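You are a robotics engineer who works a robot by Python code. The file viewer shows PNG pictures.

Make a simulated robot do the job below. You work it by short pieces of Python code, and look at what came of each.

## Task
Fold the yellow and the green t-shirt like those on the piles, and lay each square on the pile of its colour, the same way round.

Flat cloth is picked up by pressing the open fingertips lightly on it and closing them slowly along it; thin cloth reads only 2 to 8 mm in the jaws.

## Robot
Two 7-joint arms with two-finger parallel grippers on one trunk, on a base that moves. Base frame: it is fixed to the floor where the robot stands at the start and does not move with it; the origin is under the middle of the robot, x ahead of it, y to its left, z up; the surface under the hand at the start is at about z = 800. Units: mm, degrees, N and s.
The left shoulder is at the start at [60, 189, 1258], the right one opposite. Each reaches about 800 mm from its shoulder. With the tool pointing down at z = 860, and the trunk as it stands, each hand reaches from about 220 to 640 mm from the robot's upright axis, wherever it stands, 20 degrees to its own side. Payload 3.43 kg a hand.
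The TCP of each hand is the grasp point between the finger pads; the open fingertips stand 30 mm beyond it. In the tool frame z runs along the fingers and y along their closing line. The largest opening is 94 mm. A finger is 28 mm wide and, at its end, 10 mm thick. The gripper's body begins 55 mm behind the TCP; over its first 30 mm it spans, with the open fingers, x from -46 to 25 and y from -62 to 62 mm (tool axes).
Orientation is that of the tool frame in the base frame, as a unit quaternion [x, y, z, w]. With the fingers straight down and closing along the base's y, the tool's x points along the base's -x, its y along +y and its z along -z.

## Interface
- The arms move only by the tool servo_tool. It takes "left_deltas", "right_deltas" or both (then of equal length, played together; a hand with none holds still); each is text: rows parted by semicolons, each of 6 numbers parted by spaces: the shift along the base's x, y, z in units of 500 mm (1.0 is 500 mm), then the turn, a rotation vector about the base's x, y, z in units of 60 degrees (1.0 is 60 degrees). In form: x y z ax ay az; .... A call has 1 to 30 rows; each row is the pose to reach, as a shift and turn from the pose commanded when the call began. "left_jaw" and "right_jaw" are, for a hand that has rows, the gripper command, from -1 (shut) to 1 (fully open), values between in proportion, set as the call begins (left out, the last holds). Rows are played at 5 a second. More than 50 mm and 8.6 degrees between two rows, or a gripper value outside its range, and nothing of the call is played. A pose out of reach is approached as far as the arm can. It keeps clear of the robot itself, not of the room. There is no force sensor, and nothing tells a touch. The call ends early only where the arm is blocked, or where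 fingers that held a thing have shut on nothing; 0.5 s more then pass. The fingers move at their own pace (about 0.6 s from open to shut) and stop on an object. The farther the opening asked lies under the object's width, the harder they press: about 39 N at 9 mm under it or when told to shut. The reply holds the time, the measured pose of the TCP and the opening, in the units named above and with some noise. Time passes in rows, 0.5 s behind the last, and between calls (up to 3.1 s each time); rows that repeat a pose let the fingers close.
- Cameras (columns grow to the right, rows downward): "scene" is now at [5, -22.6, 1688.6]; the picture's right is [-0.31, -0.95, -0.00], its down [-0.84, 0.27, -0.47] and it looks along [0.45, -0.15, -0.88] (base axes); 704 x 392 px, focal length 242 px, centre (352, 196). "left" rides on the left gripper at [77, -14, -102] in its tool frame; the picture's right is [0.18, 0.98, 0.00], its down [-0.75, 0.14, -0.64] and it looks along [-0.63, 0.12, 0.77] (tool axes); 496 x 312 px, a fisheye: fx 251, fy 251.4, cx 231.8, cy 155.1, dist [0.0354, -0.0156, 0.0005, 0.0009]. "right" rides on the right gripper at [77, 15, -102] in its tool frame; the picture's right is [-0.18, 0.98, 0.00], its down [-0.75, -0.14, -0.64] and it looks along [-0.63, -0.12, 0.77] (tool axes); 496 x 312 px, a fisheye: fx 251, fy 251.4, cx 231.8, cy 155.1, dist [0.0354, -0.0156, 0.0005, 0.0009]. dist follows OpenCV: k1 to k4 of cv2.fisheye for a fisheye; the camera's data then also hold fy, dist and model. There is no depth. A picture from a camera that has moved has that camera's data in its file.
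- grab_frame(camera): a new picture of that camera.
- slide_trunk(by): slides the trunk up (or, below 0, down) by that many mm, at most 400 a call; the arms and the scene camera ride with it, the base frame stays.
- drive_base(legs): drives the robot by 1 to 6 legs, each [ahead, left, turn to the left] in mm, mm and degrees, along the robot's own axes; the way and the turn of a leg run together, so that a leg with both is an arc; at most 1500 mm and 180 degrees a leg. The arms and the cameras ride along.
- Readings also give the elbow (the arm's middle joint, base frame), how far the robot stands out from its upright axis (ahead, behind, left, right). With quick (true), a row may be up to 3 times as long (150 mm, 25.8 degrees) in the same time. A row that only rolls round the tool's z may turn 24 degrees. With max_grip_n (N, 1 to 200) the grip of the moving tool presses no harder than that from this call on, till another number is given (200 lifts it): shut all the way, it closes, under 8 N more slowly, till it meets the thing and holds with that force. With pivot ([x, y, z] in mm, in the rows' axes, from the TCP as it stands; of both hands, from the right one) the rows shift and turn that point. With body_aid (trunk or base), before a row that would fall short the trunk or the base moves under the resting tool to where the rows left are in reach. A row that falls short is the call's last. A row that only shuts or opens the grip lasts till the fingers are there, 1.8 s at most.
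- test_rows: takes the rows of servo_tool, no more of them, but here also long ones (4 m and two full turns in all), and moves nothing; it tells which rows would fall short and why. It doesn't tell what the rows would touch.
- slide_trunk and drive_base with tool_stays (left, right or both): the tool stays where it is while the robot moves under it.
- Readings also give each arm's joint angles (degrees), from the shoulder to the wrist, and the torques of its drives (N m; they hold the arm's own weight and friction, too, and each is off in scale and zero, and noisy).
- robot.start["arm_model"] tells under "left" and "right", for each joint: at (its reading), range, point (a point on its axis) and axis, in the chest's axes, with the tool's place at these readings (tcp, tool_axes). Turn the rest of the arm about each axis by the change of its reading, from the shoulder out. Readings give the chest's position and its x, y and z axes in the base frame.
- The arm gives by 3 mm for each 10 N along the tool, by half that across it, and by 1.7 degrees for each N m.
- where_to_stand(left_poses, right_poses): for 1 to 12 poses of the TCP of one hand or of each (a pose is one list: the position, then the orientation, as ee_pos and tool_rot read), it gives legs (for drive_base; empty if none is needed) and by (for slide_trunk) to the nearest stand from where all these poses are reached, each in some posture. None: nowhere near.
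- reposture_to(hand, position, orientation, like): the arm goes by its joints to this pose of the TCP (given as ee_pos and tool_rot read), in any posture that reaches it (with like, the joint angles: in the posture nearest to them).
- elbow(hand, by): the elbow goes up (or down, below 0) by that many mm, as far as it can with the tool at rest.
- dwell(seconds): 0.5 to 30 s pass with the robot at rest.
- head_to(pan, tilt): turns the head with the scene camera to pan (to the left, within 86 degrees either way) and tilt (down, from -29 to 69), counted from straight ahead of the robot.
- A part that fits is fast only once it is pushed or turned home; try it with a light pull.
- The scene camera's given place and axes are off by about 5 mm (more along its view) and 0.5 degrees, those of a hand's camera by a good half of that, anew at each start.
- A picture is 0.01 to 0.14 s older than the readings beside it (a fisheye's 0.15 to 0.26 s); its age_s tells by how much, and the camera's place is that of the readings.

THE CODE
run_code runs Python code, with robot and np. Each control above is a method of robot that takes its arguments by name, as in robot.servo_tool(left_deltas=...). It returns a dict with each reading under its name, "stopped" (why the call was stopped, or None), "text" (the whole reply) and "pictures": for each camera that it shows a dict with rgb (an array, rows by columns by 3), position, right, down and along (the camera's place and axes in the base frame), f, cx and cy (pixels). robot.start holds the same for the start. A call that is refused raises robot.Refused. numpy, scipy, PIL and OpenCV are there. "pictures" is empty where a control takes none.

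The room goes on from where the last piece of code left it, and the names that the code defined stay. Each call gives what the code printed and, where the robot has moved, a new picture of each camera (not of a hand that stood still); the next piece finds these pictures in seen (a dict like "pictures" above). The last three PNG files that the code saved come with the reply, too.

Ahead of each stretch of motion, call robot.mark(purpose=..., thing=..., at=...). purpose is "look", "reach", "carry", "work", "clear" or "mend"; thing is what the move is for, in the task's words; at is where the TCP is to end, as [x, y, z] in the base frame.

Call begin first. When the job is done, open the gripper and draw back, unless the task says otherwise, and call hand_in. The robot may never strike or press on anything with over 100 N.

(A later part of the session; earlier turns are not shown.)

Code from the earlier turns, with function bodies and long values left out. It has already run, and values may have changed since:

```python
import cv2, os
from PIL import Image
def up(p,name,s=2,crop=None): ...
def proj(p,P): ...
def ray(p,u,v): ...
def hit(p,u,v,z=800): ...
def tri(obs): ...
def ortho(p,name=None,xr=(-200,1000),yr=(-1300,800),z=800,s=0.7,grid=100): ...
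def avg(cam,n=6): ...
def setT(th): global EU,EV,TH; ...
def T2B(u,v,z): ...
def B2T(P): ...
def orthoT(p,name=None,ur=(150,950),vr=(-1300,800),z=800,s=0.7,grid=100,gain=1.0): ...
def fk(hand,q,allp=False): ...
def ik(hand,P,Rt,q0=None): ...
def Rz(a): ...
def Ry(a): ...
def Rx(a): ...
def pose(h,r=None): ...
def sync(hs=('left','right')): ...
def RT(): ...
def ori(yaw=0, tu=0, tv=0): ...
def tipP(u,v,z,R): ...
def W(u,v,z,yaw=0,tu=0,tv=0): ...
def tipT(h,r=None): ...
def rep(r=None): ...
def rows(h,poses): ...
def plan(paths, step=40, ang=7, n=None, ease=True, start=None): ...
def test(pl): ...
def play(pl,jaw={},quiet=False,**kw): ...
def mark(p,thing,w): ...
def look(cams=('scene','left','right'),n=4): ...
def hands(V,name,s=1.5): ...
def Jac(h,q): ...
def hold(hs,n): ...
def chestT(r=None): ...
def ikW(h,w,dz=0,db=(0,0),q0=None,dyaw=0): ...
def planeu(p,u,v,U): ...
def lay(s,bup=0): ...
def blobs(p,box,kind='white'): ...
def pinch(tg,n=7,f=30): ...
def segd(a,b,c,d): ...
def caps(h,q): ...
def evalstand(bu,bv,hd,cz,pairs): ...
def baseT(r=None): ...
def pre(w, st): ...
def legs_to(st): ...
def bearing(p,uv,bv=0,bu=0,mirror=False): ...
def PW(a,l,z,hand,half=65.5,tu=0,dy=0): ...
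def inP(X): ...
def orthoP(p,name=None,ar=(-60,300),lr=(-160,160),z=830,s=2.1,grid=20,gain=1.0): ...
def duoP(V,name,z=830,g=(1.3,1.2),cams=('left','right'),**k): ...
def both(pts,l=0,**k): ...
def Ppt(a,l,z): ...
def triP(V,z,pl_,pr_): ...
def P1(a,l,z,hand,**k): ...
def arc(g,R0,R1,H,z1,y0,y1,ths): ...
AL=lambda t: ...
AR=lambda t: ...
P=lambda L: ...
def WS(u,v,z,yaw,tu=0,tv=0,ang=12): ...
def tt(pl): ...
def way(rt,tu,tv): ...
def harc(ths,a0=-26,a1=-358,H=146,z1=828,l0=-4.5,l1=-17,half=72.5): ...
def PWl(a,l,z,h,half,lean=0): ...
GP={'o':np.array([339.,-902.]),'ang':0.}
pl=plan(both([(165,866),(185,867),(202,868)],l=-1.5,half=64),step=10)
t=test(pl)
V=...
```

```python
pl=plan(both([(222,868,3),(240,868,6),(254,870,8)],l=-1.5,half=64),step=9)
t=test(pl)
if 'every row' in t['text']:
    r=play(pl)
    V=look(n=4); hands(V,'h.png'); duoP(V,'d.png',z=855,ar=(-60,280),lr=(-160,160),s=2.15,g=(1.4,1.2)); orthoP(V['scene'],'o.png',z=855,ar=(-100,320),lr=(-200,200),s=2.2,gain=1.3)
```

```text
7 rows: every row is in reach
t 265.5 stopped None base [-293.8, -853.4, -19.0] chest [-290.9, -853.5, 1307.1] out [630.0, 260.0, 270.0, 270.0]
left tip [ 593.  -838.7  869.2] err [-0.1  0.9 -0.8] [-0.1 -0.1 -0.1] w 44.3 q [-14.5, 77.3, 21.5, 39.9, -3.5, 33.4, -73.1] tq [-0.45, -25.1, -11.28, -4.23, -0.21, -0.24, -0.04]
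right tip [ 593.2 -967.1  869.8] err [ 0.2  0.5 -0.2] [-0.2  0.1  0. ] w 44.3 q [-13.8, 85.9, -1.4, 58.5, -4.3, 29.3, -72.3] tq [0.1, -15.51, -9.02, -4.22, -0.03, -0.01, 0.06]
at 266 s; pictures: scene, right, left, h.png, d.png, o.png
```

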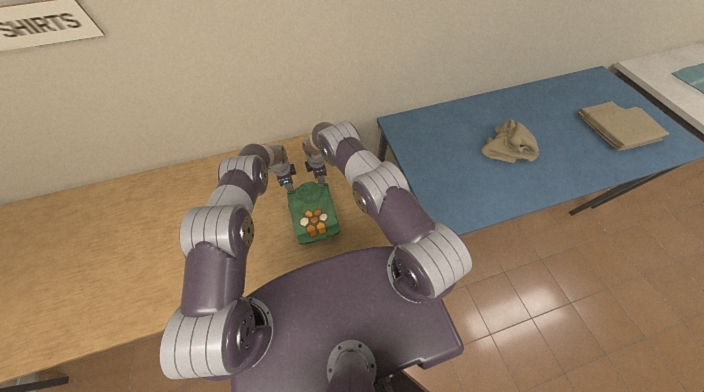

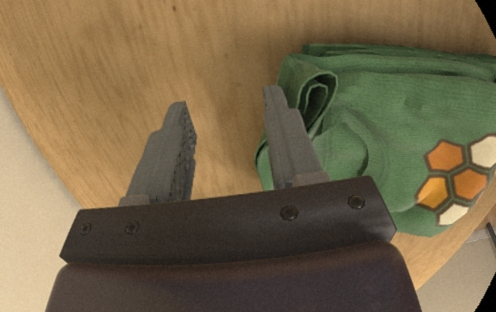

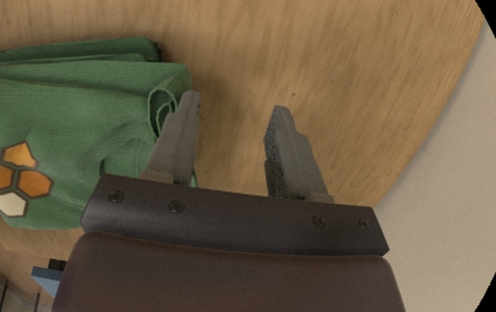

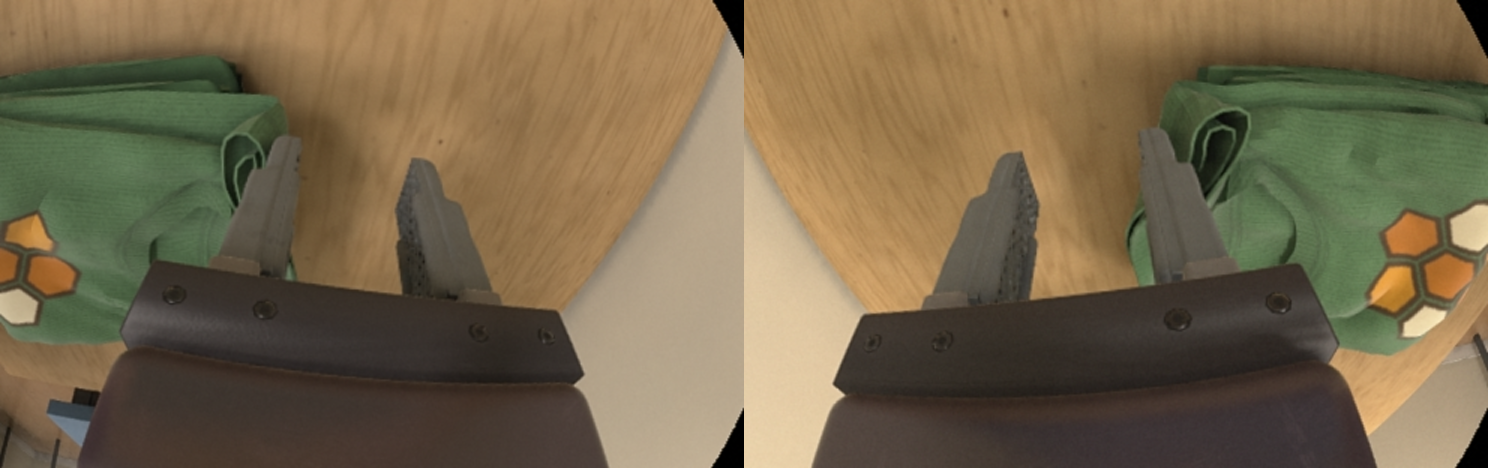

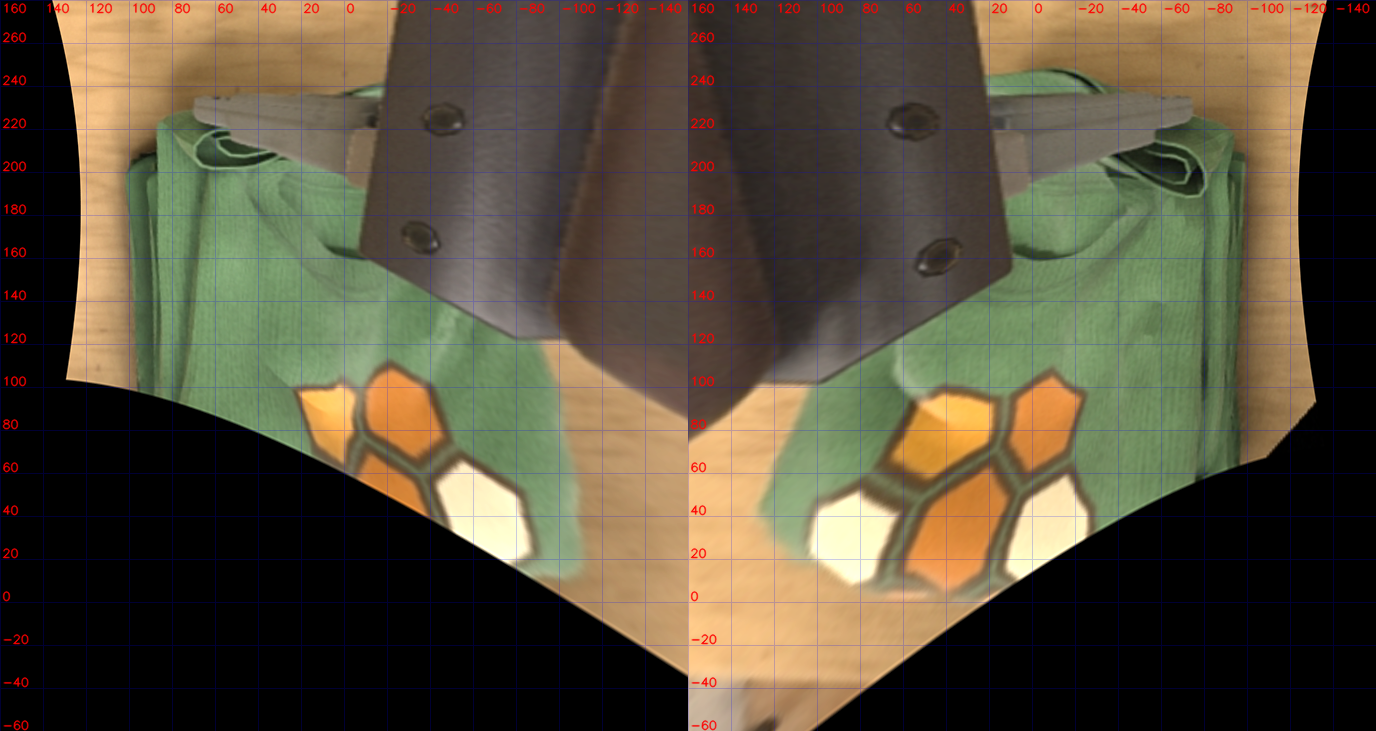

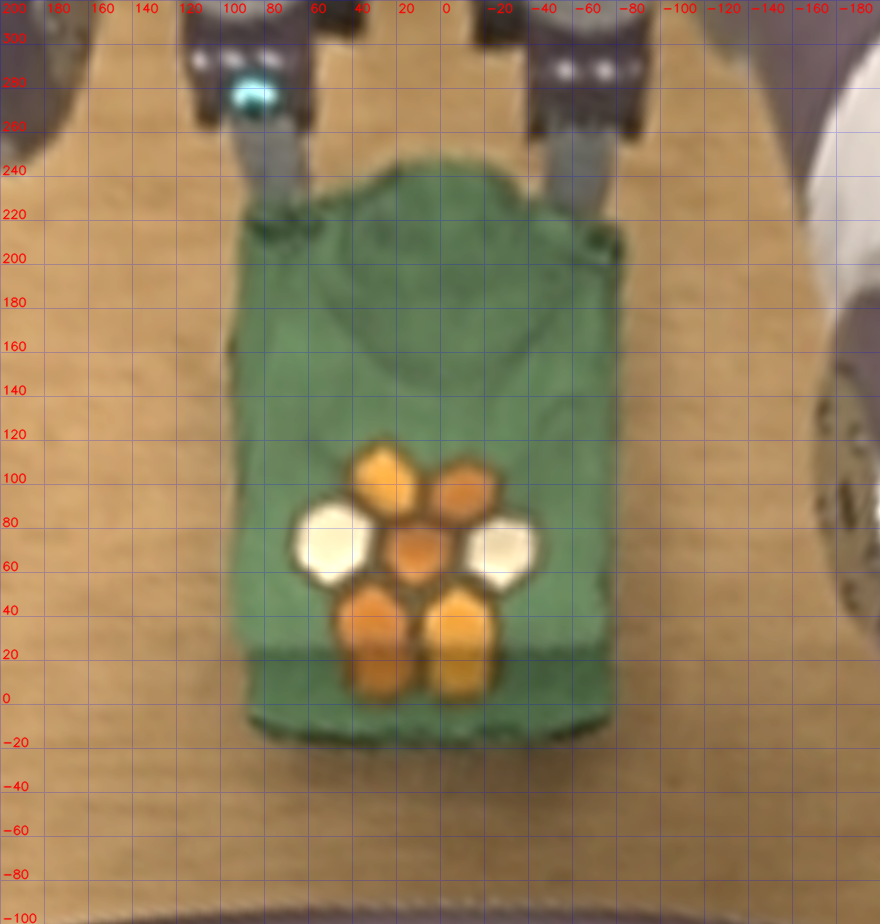

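```python
pl=plan(both([(268,873,10),(280,890,11),(255,935,8),(205,945,2)],l=-1.5,half=64),step=16)
t=test(pl)
if 'every row' in t['text']:
    r=play(pl)
    V=look(n=4); hands(V,'h.png'); duoP(V,'d.png',z=855,ar=(-60,280),lr=(-160,160),s=2.15,g=(1.4,1.2)); orthoP(V['scene'],'o.png',z=855,ar=(-100,320),lr=(-200,200),s=2.2,gain=1.3)
```

```text
10 rows: every row is in reach
t 269.6 stopped None base [-293.8, -853.4, -19.0] chest [-291.2, -853.7, 1307.1] out [590.0, 260.0, 270.0, 270.0]
left tip [ 543.9 -839.4  944.9] err [-0.1  0.  -0.1] [ 0.1 -0.  -0.2] w 44.3 q [-15.3, 56.8, 28.4, 56.8, -1.0, 36.0, -74.2] tq [-0.18, -22.58, -11.54, -4.29, -0.02, 0.09, -0.06]
right tip [ 543.9 -967.2  944.9] err [-0.1  0.2 -0.1] [ 0.3 -0.  -0. ] w 44.3 q [-14.4, 67.7, 2.6, 76.6, -0.5, 31.1, -74.9] tq [0.18, -14.42, -8.55, -3.89, 0.04, 0.1, 0.0]
at 270 s; pictures: scene, right, left, h.png, d.png, o.png
```

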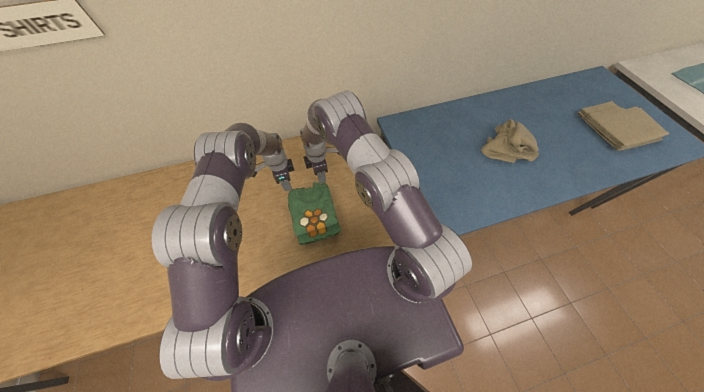

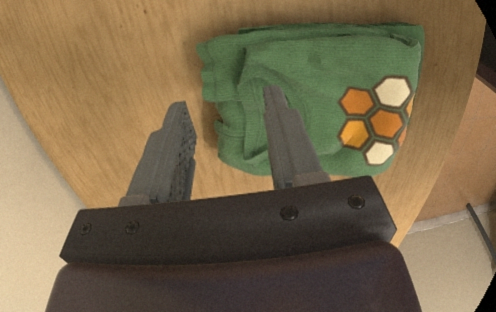

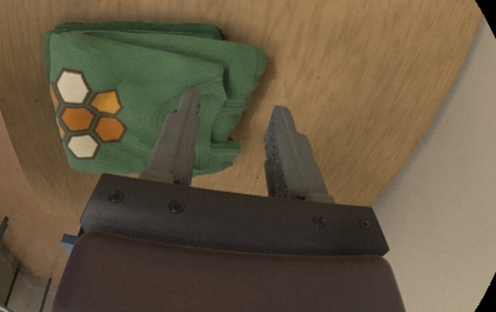

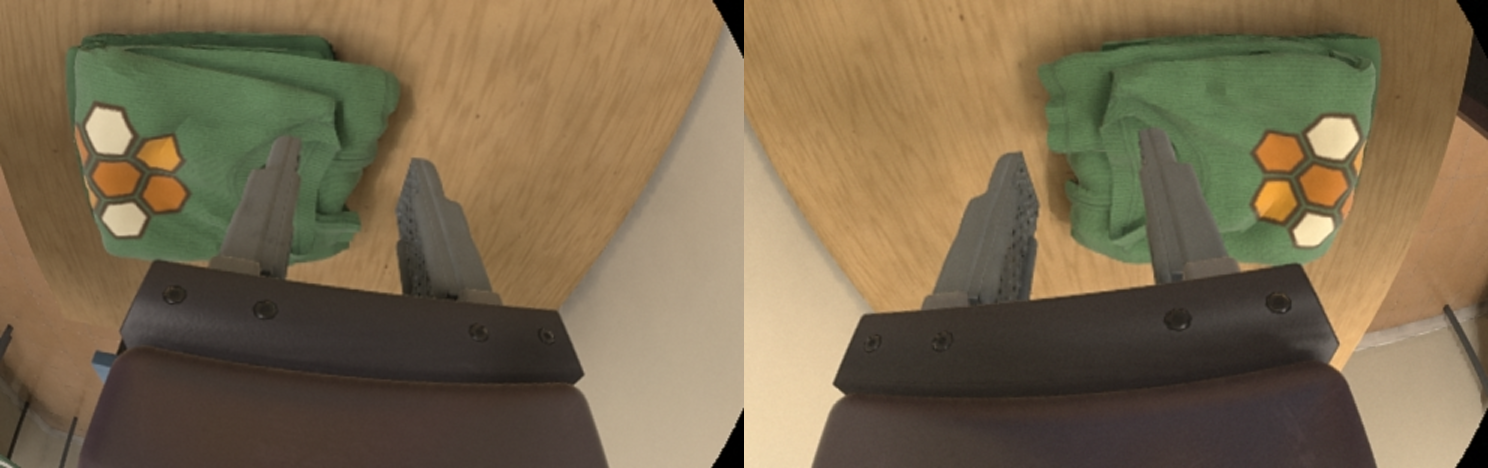

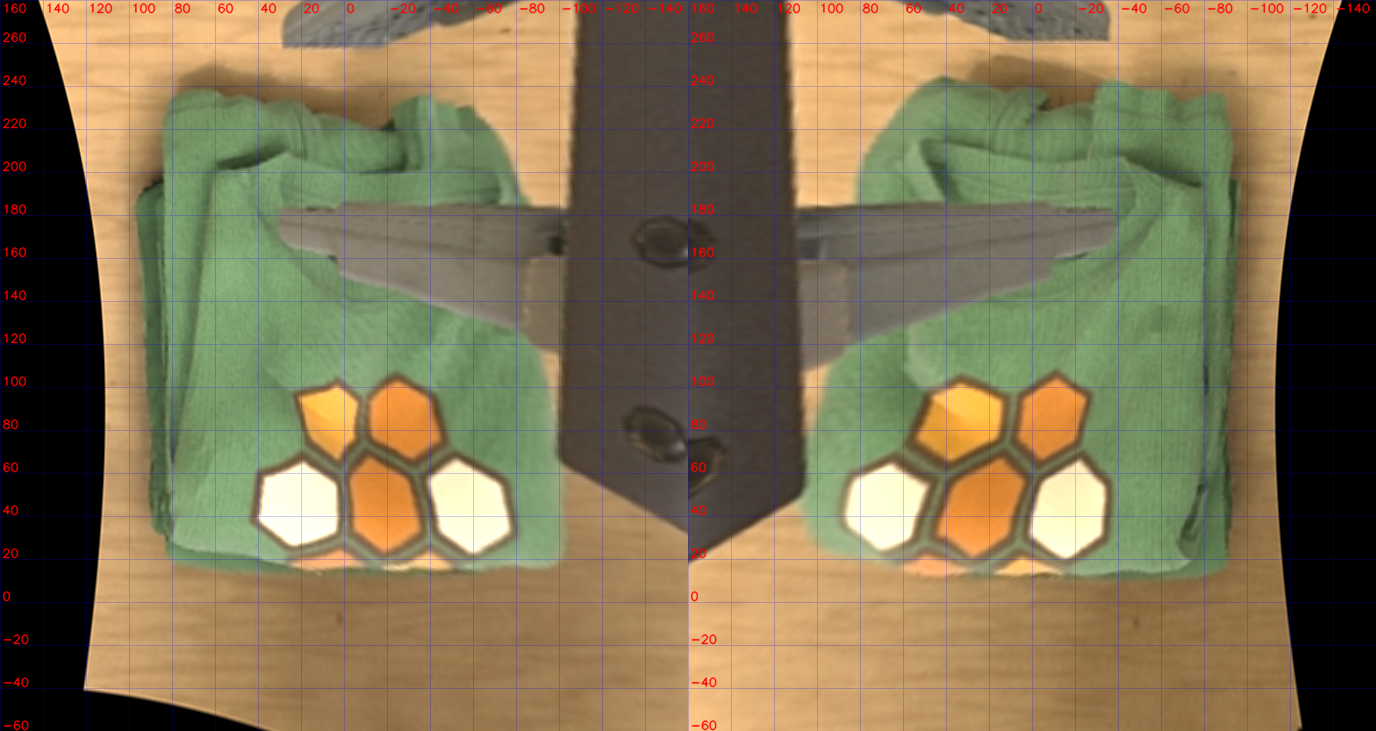

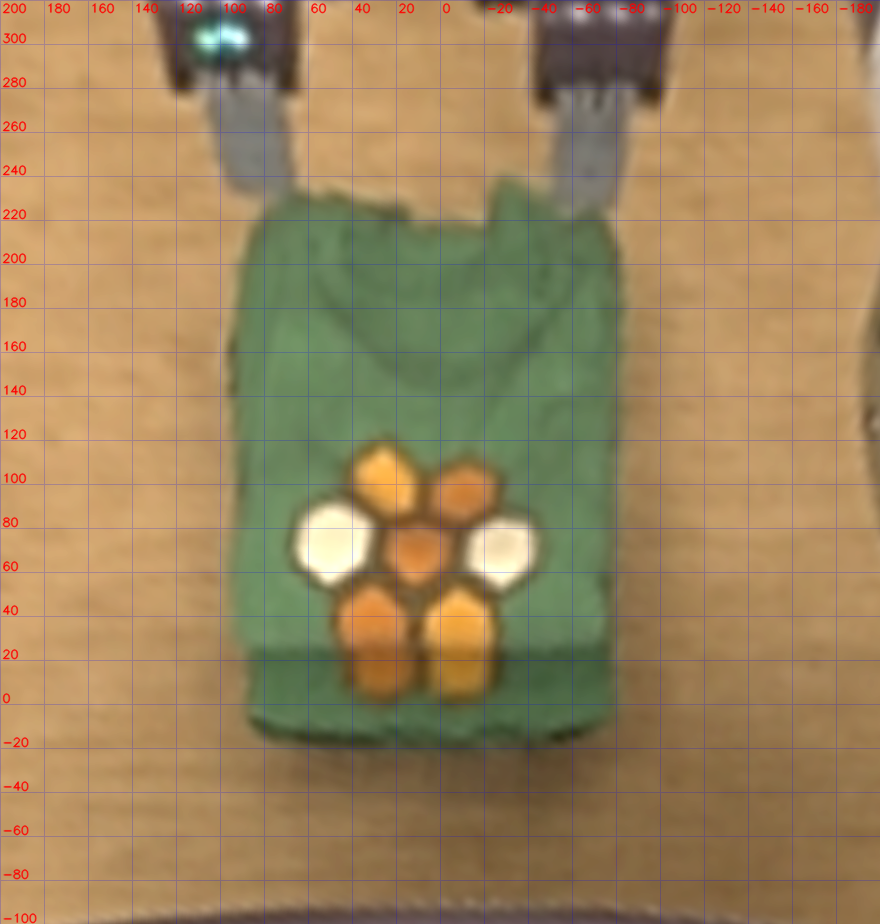

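```python
import linecache
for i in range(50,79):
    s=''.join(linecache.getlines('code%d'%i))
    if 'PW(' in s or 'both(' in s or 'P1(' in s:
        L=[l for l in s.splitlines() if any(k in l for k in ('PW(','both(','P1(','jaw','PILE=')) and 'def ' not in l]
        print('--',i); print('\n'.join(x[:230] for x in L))
print('white L',triP(V,855,(45,21),(44,69)),'centre',triP(V,855,(46,-19),(45,25)),'white R',triP(V,855,(45,-58),(44,-18)))
print('up L',triP(V,855,(85,7),(85,34)),'up R',triP(V,855,(86,-28),(87,-10)))
print('tipL',triP(V,855,(209,27),(215,50)),'tipR',triP(V,855,(200,-72),(208,-42)),'shR',triP(V,855,(188,-78),(194,-78)))
a=cv2.resize(V['left']['rgb'][10:190,150:290],None,fx=5,fy=5,interpolation=cv2.INTER_CUBIC)
b=cv2.resize(V['right']['rgb'][10:190,180:320],None,fx=5,fy=5,interpolation=cv2.INTER_CUBIC)
Image.fromarray(np.clip(np.hstack([a*1.6,b*1.3]),0,255).astype(np.uint8)).save('z.png')
```

```text
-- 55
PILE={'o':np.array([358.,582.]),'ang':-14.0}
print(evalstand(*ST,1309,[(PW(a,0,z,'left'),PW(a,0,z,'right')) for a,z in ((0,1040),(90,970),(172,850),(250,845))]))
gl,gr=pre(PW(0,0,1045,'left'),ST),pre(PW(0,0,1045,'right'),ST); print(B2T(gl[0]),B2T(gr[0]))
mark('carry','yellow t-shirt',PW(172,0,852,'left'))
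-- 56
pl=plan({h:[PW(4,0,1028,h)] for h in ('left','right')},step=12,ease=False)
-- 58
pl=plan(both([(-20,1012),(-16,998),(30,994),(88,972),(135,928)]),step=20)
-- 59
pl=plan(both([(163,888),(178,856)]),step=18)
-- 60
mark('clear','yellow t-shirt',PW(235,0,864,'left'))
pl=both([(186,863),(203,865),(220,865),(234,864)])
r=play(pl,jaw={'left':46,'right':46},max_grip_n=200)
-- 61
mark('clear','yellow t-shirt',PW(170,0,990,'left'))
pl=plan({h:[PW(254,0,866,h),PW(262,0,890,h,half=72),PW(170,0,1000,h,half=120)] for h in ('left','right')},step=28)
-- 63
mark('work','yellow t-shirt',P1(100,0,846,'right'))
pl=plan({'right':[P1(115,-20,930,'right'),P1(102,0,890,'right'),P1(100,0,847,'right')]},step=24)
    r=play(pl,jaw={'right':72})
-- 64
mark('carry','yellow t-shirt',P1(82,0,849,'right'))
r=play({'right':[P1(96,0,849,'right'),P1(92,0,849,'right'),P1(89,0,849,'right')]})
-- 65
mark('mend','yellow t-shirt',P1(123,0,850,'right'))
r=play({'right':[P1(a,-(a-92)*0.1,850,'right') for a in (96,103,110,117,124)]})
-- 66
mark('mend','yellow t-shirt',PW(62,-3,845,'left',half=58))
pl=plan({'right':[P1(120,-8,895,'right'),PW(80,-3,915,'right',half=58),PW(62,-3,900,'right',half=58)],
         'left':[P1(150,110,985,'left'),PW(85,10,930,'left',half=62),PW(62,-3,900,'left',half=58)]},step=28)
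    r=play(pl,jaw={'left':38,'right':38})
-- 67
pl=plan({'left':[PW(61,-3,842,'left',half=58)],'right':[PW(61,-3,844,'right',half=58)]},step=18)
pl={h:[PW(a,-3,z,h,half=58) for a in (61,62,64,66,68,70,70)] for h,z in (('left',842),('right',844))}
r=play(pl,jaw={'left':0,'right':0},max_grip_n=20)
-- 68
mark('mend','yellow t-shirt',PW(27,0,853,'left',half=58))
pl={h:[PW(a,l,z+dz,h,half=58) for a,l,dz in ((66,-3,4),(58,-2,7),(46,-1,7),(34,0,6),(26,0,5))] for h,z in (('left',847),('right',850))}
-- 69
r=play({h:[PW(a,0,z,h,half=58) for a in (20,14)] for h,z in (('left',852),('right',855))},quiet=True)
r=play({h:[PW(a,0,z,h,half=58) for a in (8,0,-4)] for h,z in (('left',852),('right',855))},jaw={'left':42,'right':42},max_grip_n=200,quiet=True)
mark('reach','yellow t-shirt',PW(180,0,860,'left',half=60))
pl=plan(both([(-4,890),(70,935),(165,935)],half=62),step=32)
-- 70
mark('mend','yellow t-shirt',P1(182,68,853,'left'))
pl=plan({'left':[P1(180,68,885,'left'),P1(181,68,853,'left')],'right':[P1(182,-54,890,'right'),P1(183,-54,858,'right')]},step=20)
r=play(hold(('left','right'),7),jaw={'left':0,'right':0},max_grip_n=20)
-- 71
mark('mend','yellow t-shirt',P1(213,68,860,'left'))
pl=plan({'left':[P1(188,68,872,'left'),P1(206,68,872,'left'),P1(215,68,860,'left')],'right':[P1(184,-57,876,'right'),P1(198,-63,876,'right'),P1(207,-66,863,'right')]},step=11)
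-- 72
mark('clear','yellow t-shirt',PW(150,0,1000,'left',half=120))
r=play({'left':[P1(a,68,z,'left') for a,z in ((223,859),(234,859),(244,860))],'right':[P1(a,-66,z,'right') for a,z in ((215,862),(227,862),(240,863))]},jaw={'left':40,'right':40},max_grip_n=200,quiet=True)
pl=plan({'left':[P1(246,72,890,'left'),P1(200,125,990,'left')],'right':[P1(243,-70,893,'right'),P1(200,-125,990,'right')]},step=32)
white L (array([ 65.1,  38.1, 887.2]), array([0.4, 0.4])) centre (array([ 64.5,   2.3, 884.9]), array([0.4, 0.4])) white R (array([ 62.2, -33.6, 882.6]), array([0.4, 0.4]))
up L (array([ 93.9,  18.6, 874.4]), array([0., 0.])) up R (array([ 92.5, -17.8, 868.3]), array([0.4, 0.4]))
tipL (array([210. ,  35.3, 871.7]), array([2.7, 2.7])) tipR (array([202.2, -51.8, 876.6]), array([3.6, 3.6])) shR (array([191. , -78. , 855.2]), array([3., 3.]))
at 270 s; pictures: z.png
```

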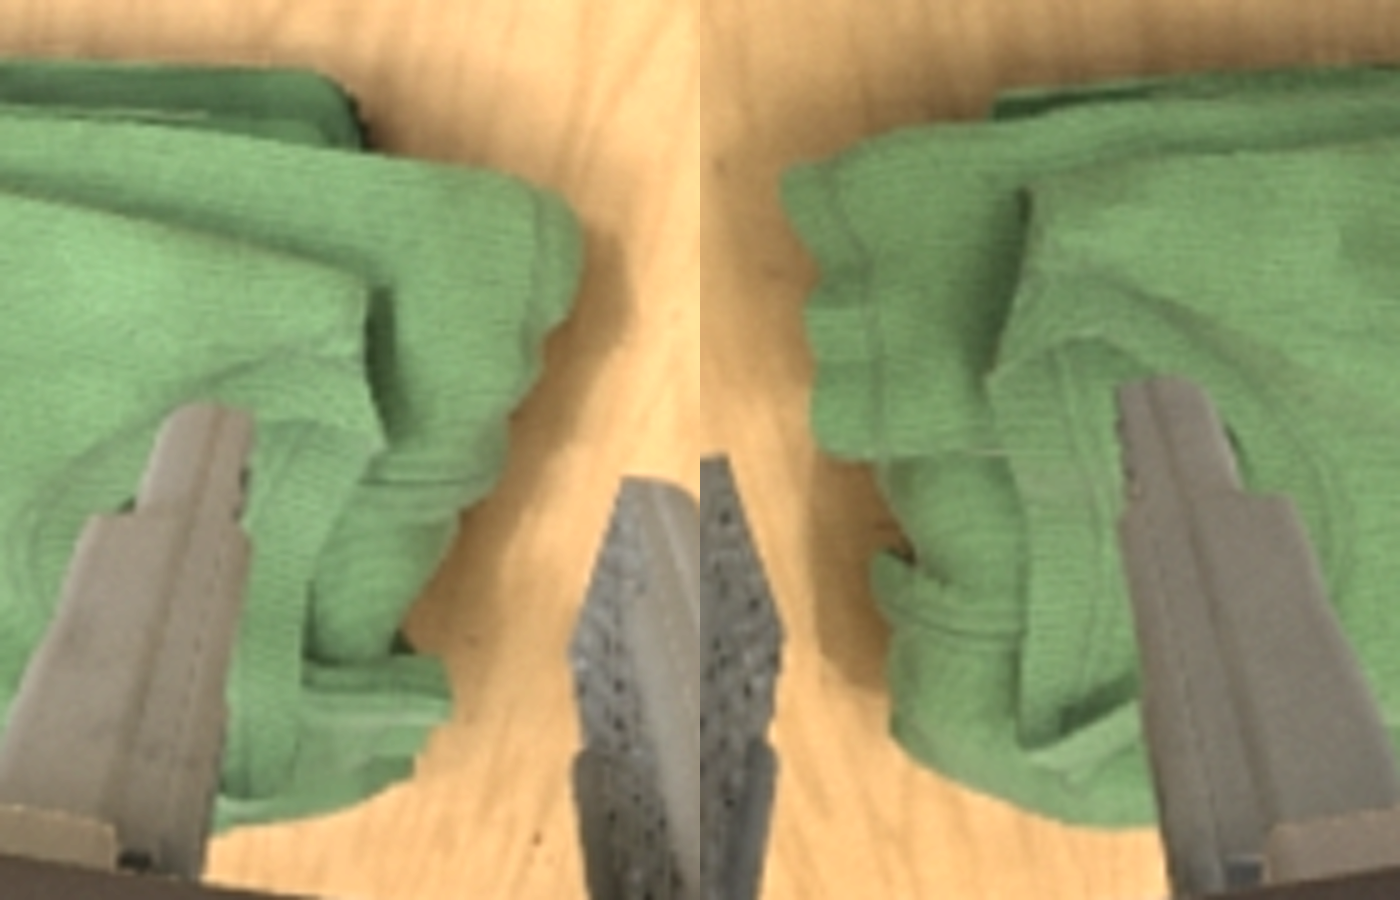

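```python
mark('mend','green t-shirt',PW(46,1,846,'right',half=58))
pl=plan(both([(110,940),(50,915),(45,893)],l=1,half=58),step=28)
t=test(pl)
if 'every row' in t['text']:
    r=play(pl,jaw={'left':42,'right':42})
    V=look(n=4); hands(V,'h.png'); duoP(V,'d.png',z=862,ar=(-60,280),lr=(-160,160),s=2.15,g=(1.4,1.2))
```

```text
9 rows: every row is in reach
t 271.8 stopped None base [-293.8, -853.4, -19.0] chest [-291.4, -853.2, 1307.1] out [440.0, 260.0, 270.0, 270.0]
left tip [ 384.1 -842.5  892.2] err [ 0.2  0.6 -0.8] [-0.2  0.1 -0. ] w 41.3 q [-22.2, 42.4, 47.9, 80.0, 0.8, 9.6, -68.9] tq [-0.59, -18.81, -8.23, -1.7, 0.03, -0.07, -0.06]
right tip [ 383.6 -958.5  892.9] err [-0.3  0.5 -0.1] [ 0.1  0.1 -0. ] w 41.3 q [-22.2, 57.5, 18.5, 101.1, -0.5, 2.9, -67.0] tq [0.59, -12.47, -5.59, -0.78, 0.08, -0.01, -0.01]
at 272 s; pictures: scene, right, left, h.png, d.png
```

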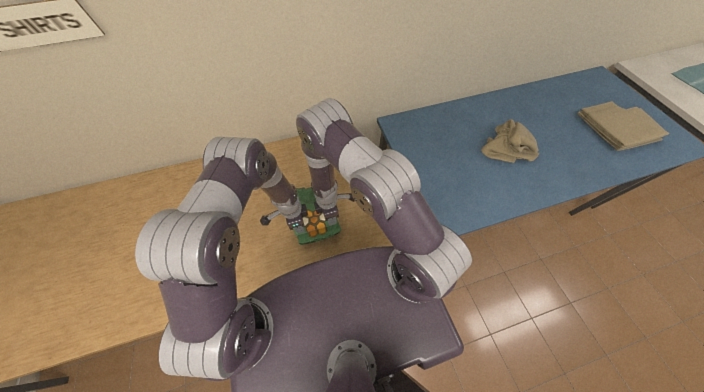

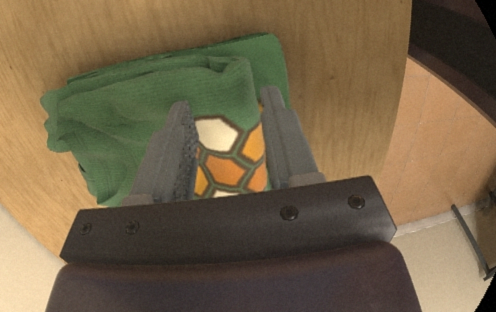

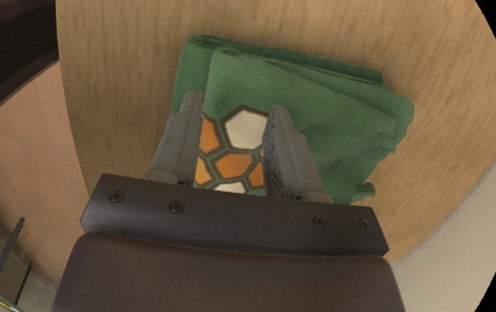

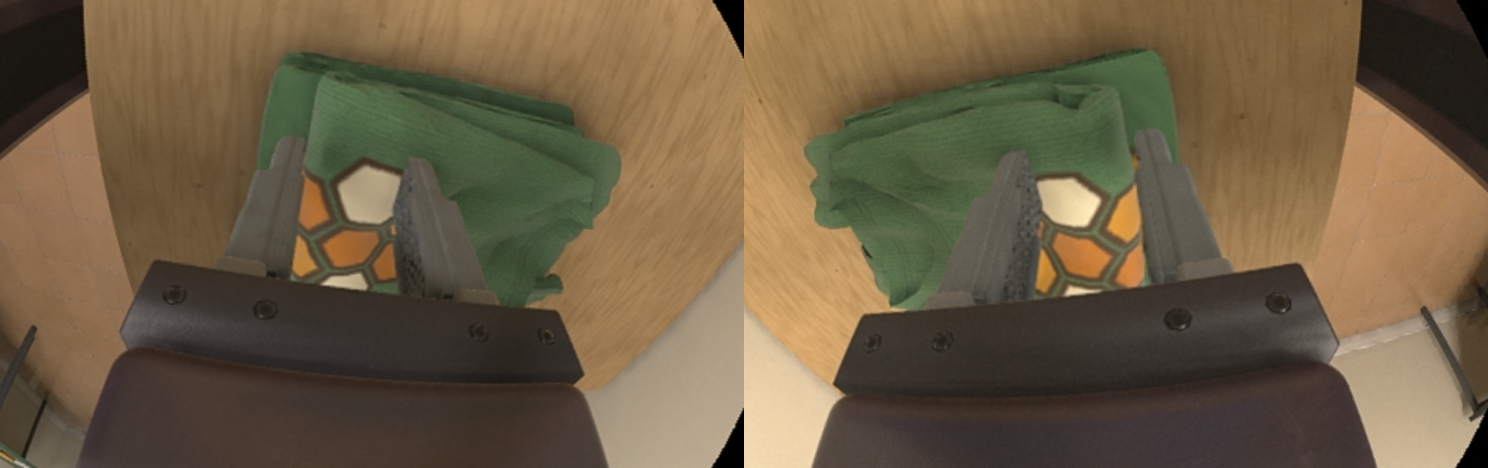

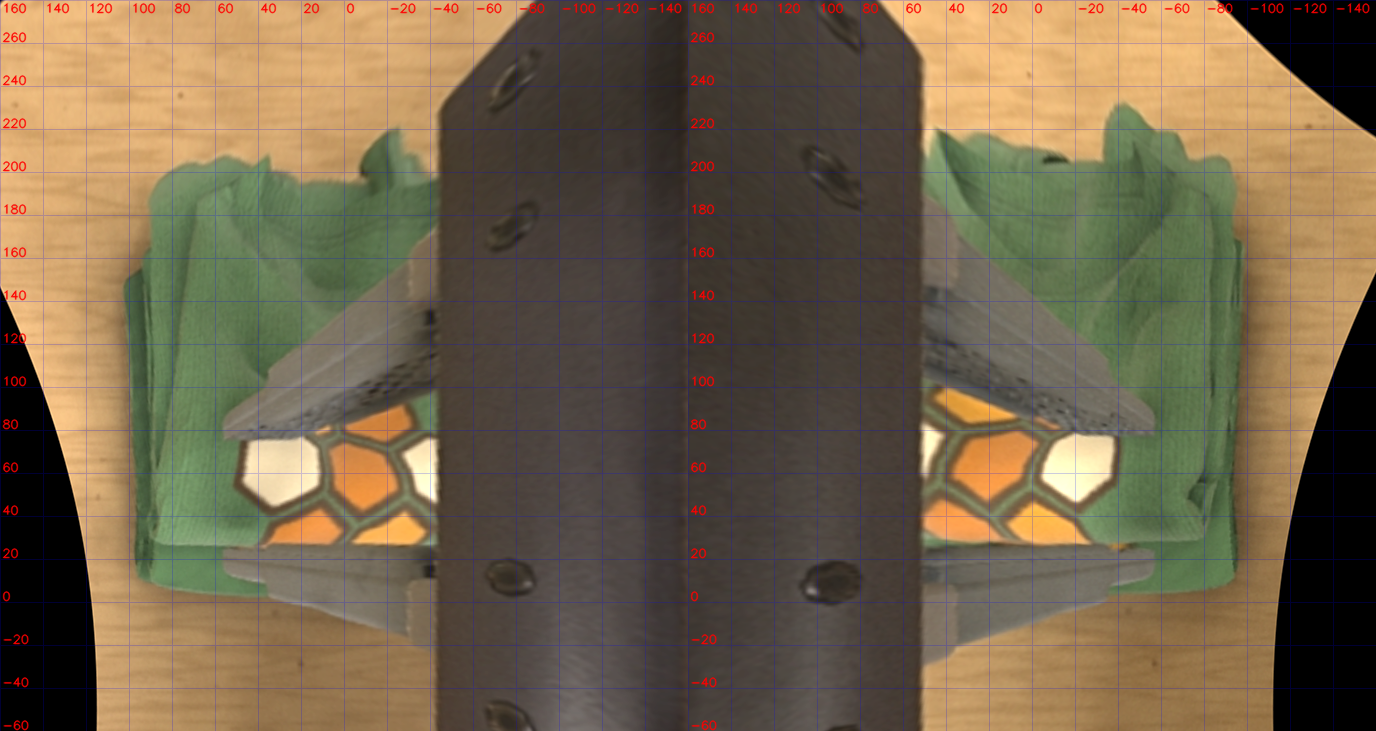

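```python
def bz(pts,l=1,half=58,dr=2.5): return {h:[PW(a,l,z+(dr if h=='right' else 0),h,half=half) for a,z in pts] for h in ('left','right')}
pl=plan(bz([(12,899),(-9,890),(2,876),(30,860),(58,845.5)]),step=14)
t=test(pl)
if 'every row' in t['text']:
    r=play(pl)
    V=look(n=4); hands(V,'h.png'); duoP(V,'d.png',z=850,ar=(-60,280),lr=(-160,160),s=2.15,g=(1.4,1.2)); orthoP(V['scene'],'o.png',z=855,ar=(-100,320),lr=(-200,200),s=2.2,gain=1.3)
```

```text
12 rows: every row is in reach
t 274.7 stopped None base [-294.0, -853.4, -19.0] chest [-295.8, -851.9, 1304.5] out [440.0, 260.0, 270.0, 270.0]
left tip [ 395.  -842.4  849.1] err [-2.1  0.7  3.6] [-0.3 -0.2 -0.1] w 40.5 q [-21.3, 51.2, 48.5, 69.8, 1.3, 10.3, -70.4] tq [0.01, -17.41, -8.16, -3.12, -0.24, -1.37, 0.05]
right tip [ 393.8 -958.3  851.8] err [-3.3  0.8  3.8] [-0.1 -0.1 -0. ] w 40.5 q [-21.5, 65.8, 17.3, 93.6, -0.8, 3.3, -67.5] tq [0.94, -11.13, -5.94, -2.9, -0.07, -0.98, 0.06]
at 275 s; pictures: scene, right, left, h.png, d.png, o.png
```

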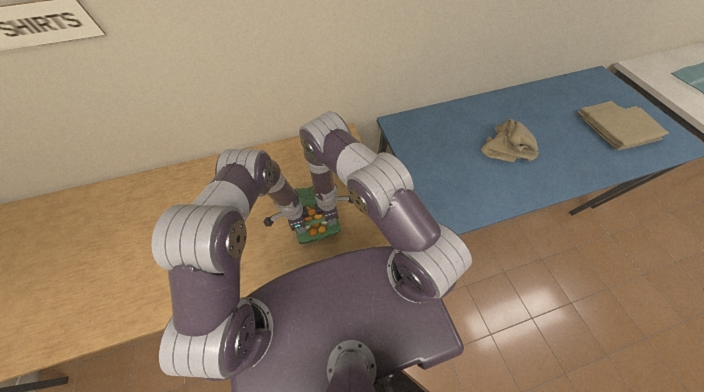

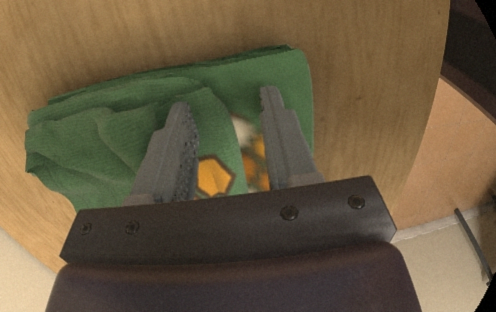

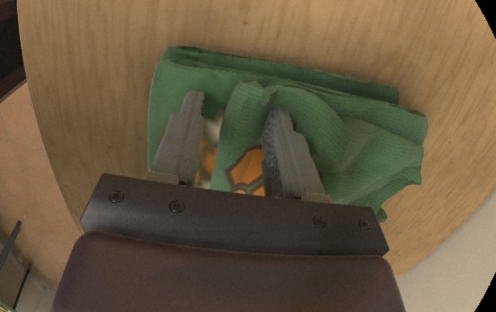

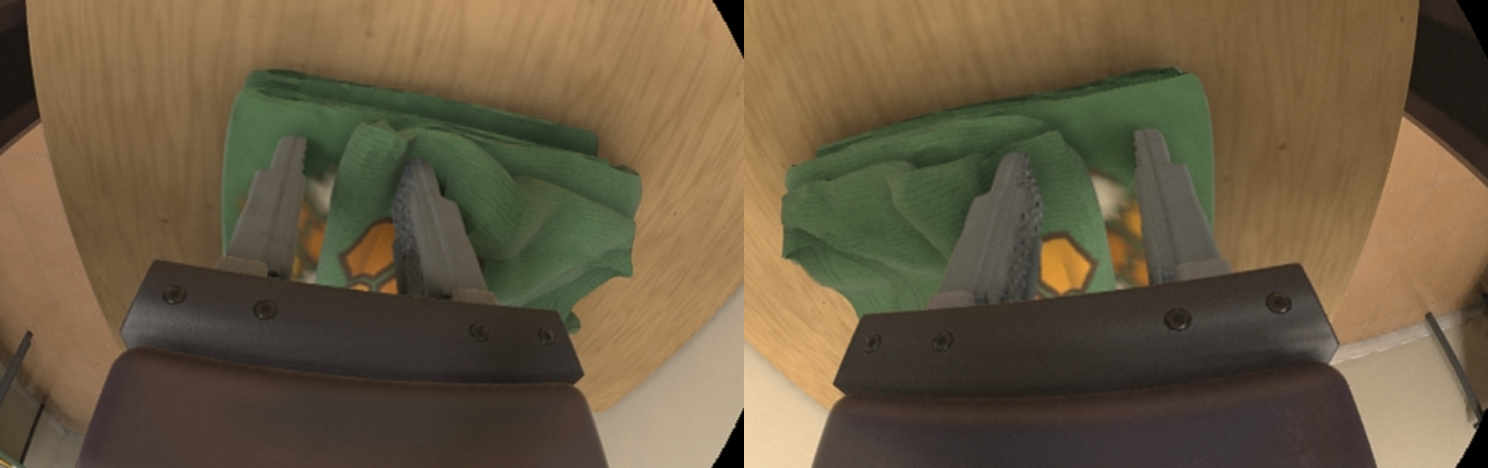

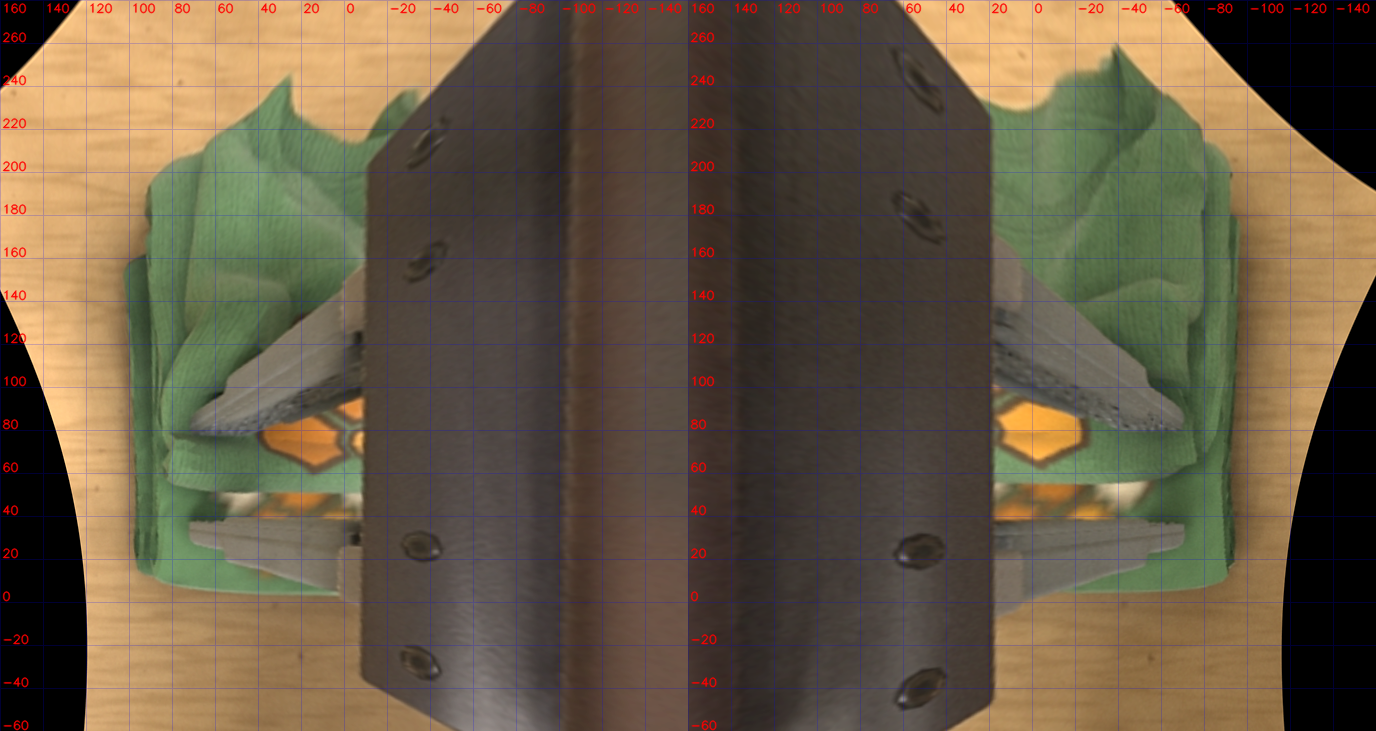

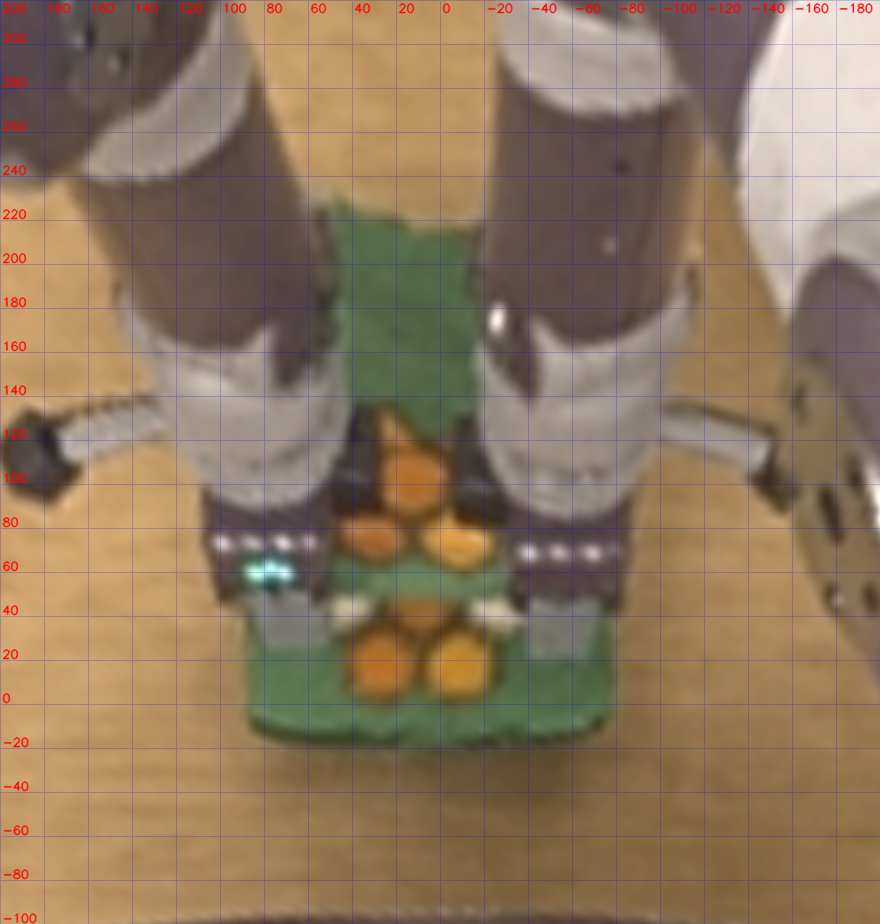

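```python
mark('mend','green t-shirt',PW(-4,1,847,'right',half=58))
pl=plan(bz([(50,846.3),(26,846.3)]),step=8)
t=test(pl)
if 'every row' in t['text']:
    r=play(pl)
    V=look(n=4); hands(V,'h.png'); duoP(V,'d.png',z=850,ar=(-60,280),lr=(-160,160),s=2.15,g=(1.4,1.2)); orthoP(V['scene'],'o.png',z=855,ar=(-100,320),lr=(-200,200),s=2.2,gain=1.3)
```

```text
6 rows: every row is in reach
t 276.4 stopped None base [-293.8, -853.4, -19.0] chest [-292.1, -853.3, 1304.4] out [430.0, 260.0, 280.0, 280.0]
left tip [ 367.9 -842.9  848. ] err [2.6 0.2 1.7] [-0.3 -0.6 -0. ] w 41.6 q [-23.4, 47.7, 52.2, 74.6, 0.2, 4.7, -67.1] tq [-0.59, -13.3, -4.23, 0.19, 0.03, 1.2, -0.05]
right tip [ 366.2 -958.4  849.8] err [1.1 0.6 1. ] [ 0.1 -0.3 -0. ] w 41.6 q [-23.4, 63.6, 20.4, 98.3, 1.2, -2.6, -67.5] tq [0.23, -10.01, -4.33, 0.05, -0.06, 0.46, 0.09]
at 277 s; pictures: scene, right, left, h.png, d.png, o.png
```

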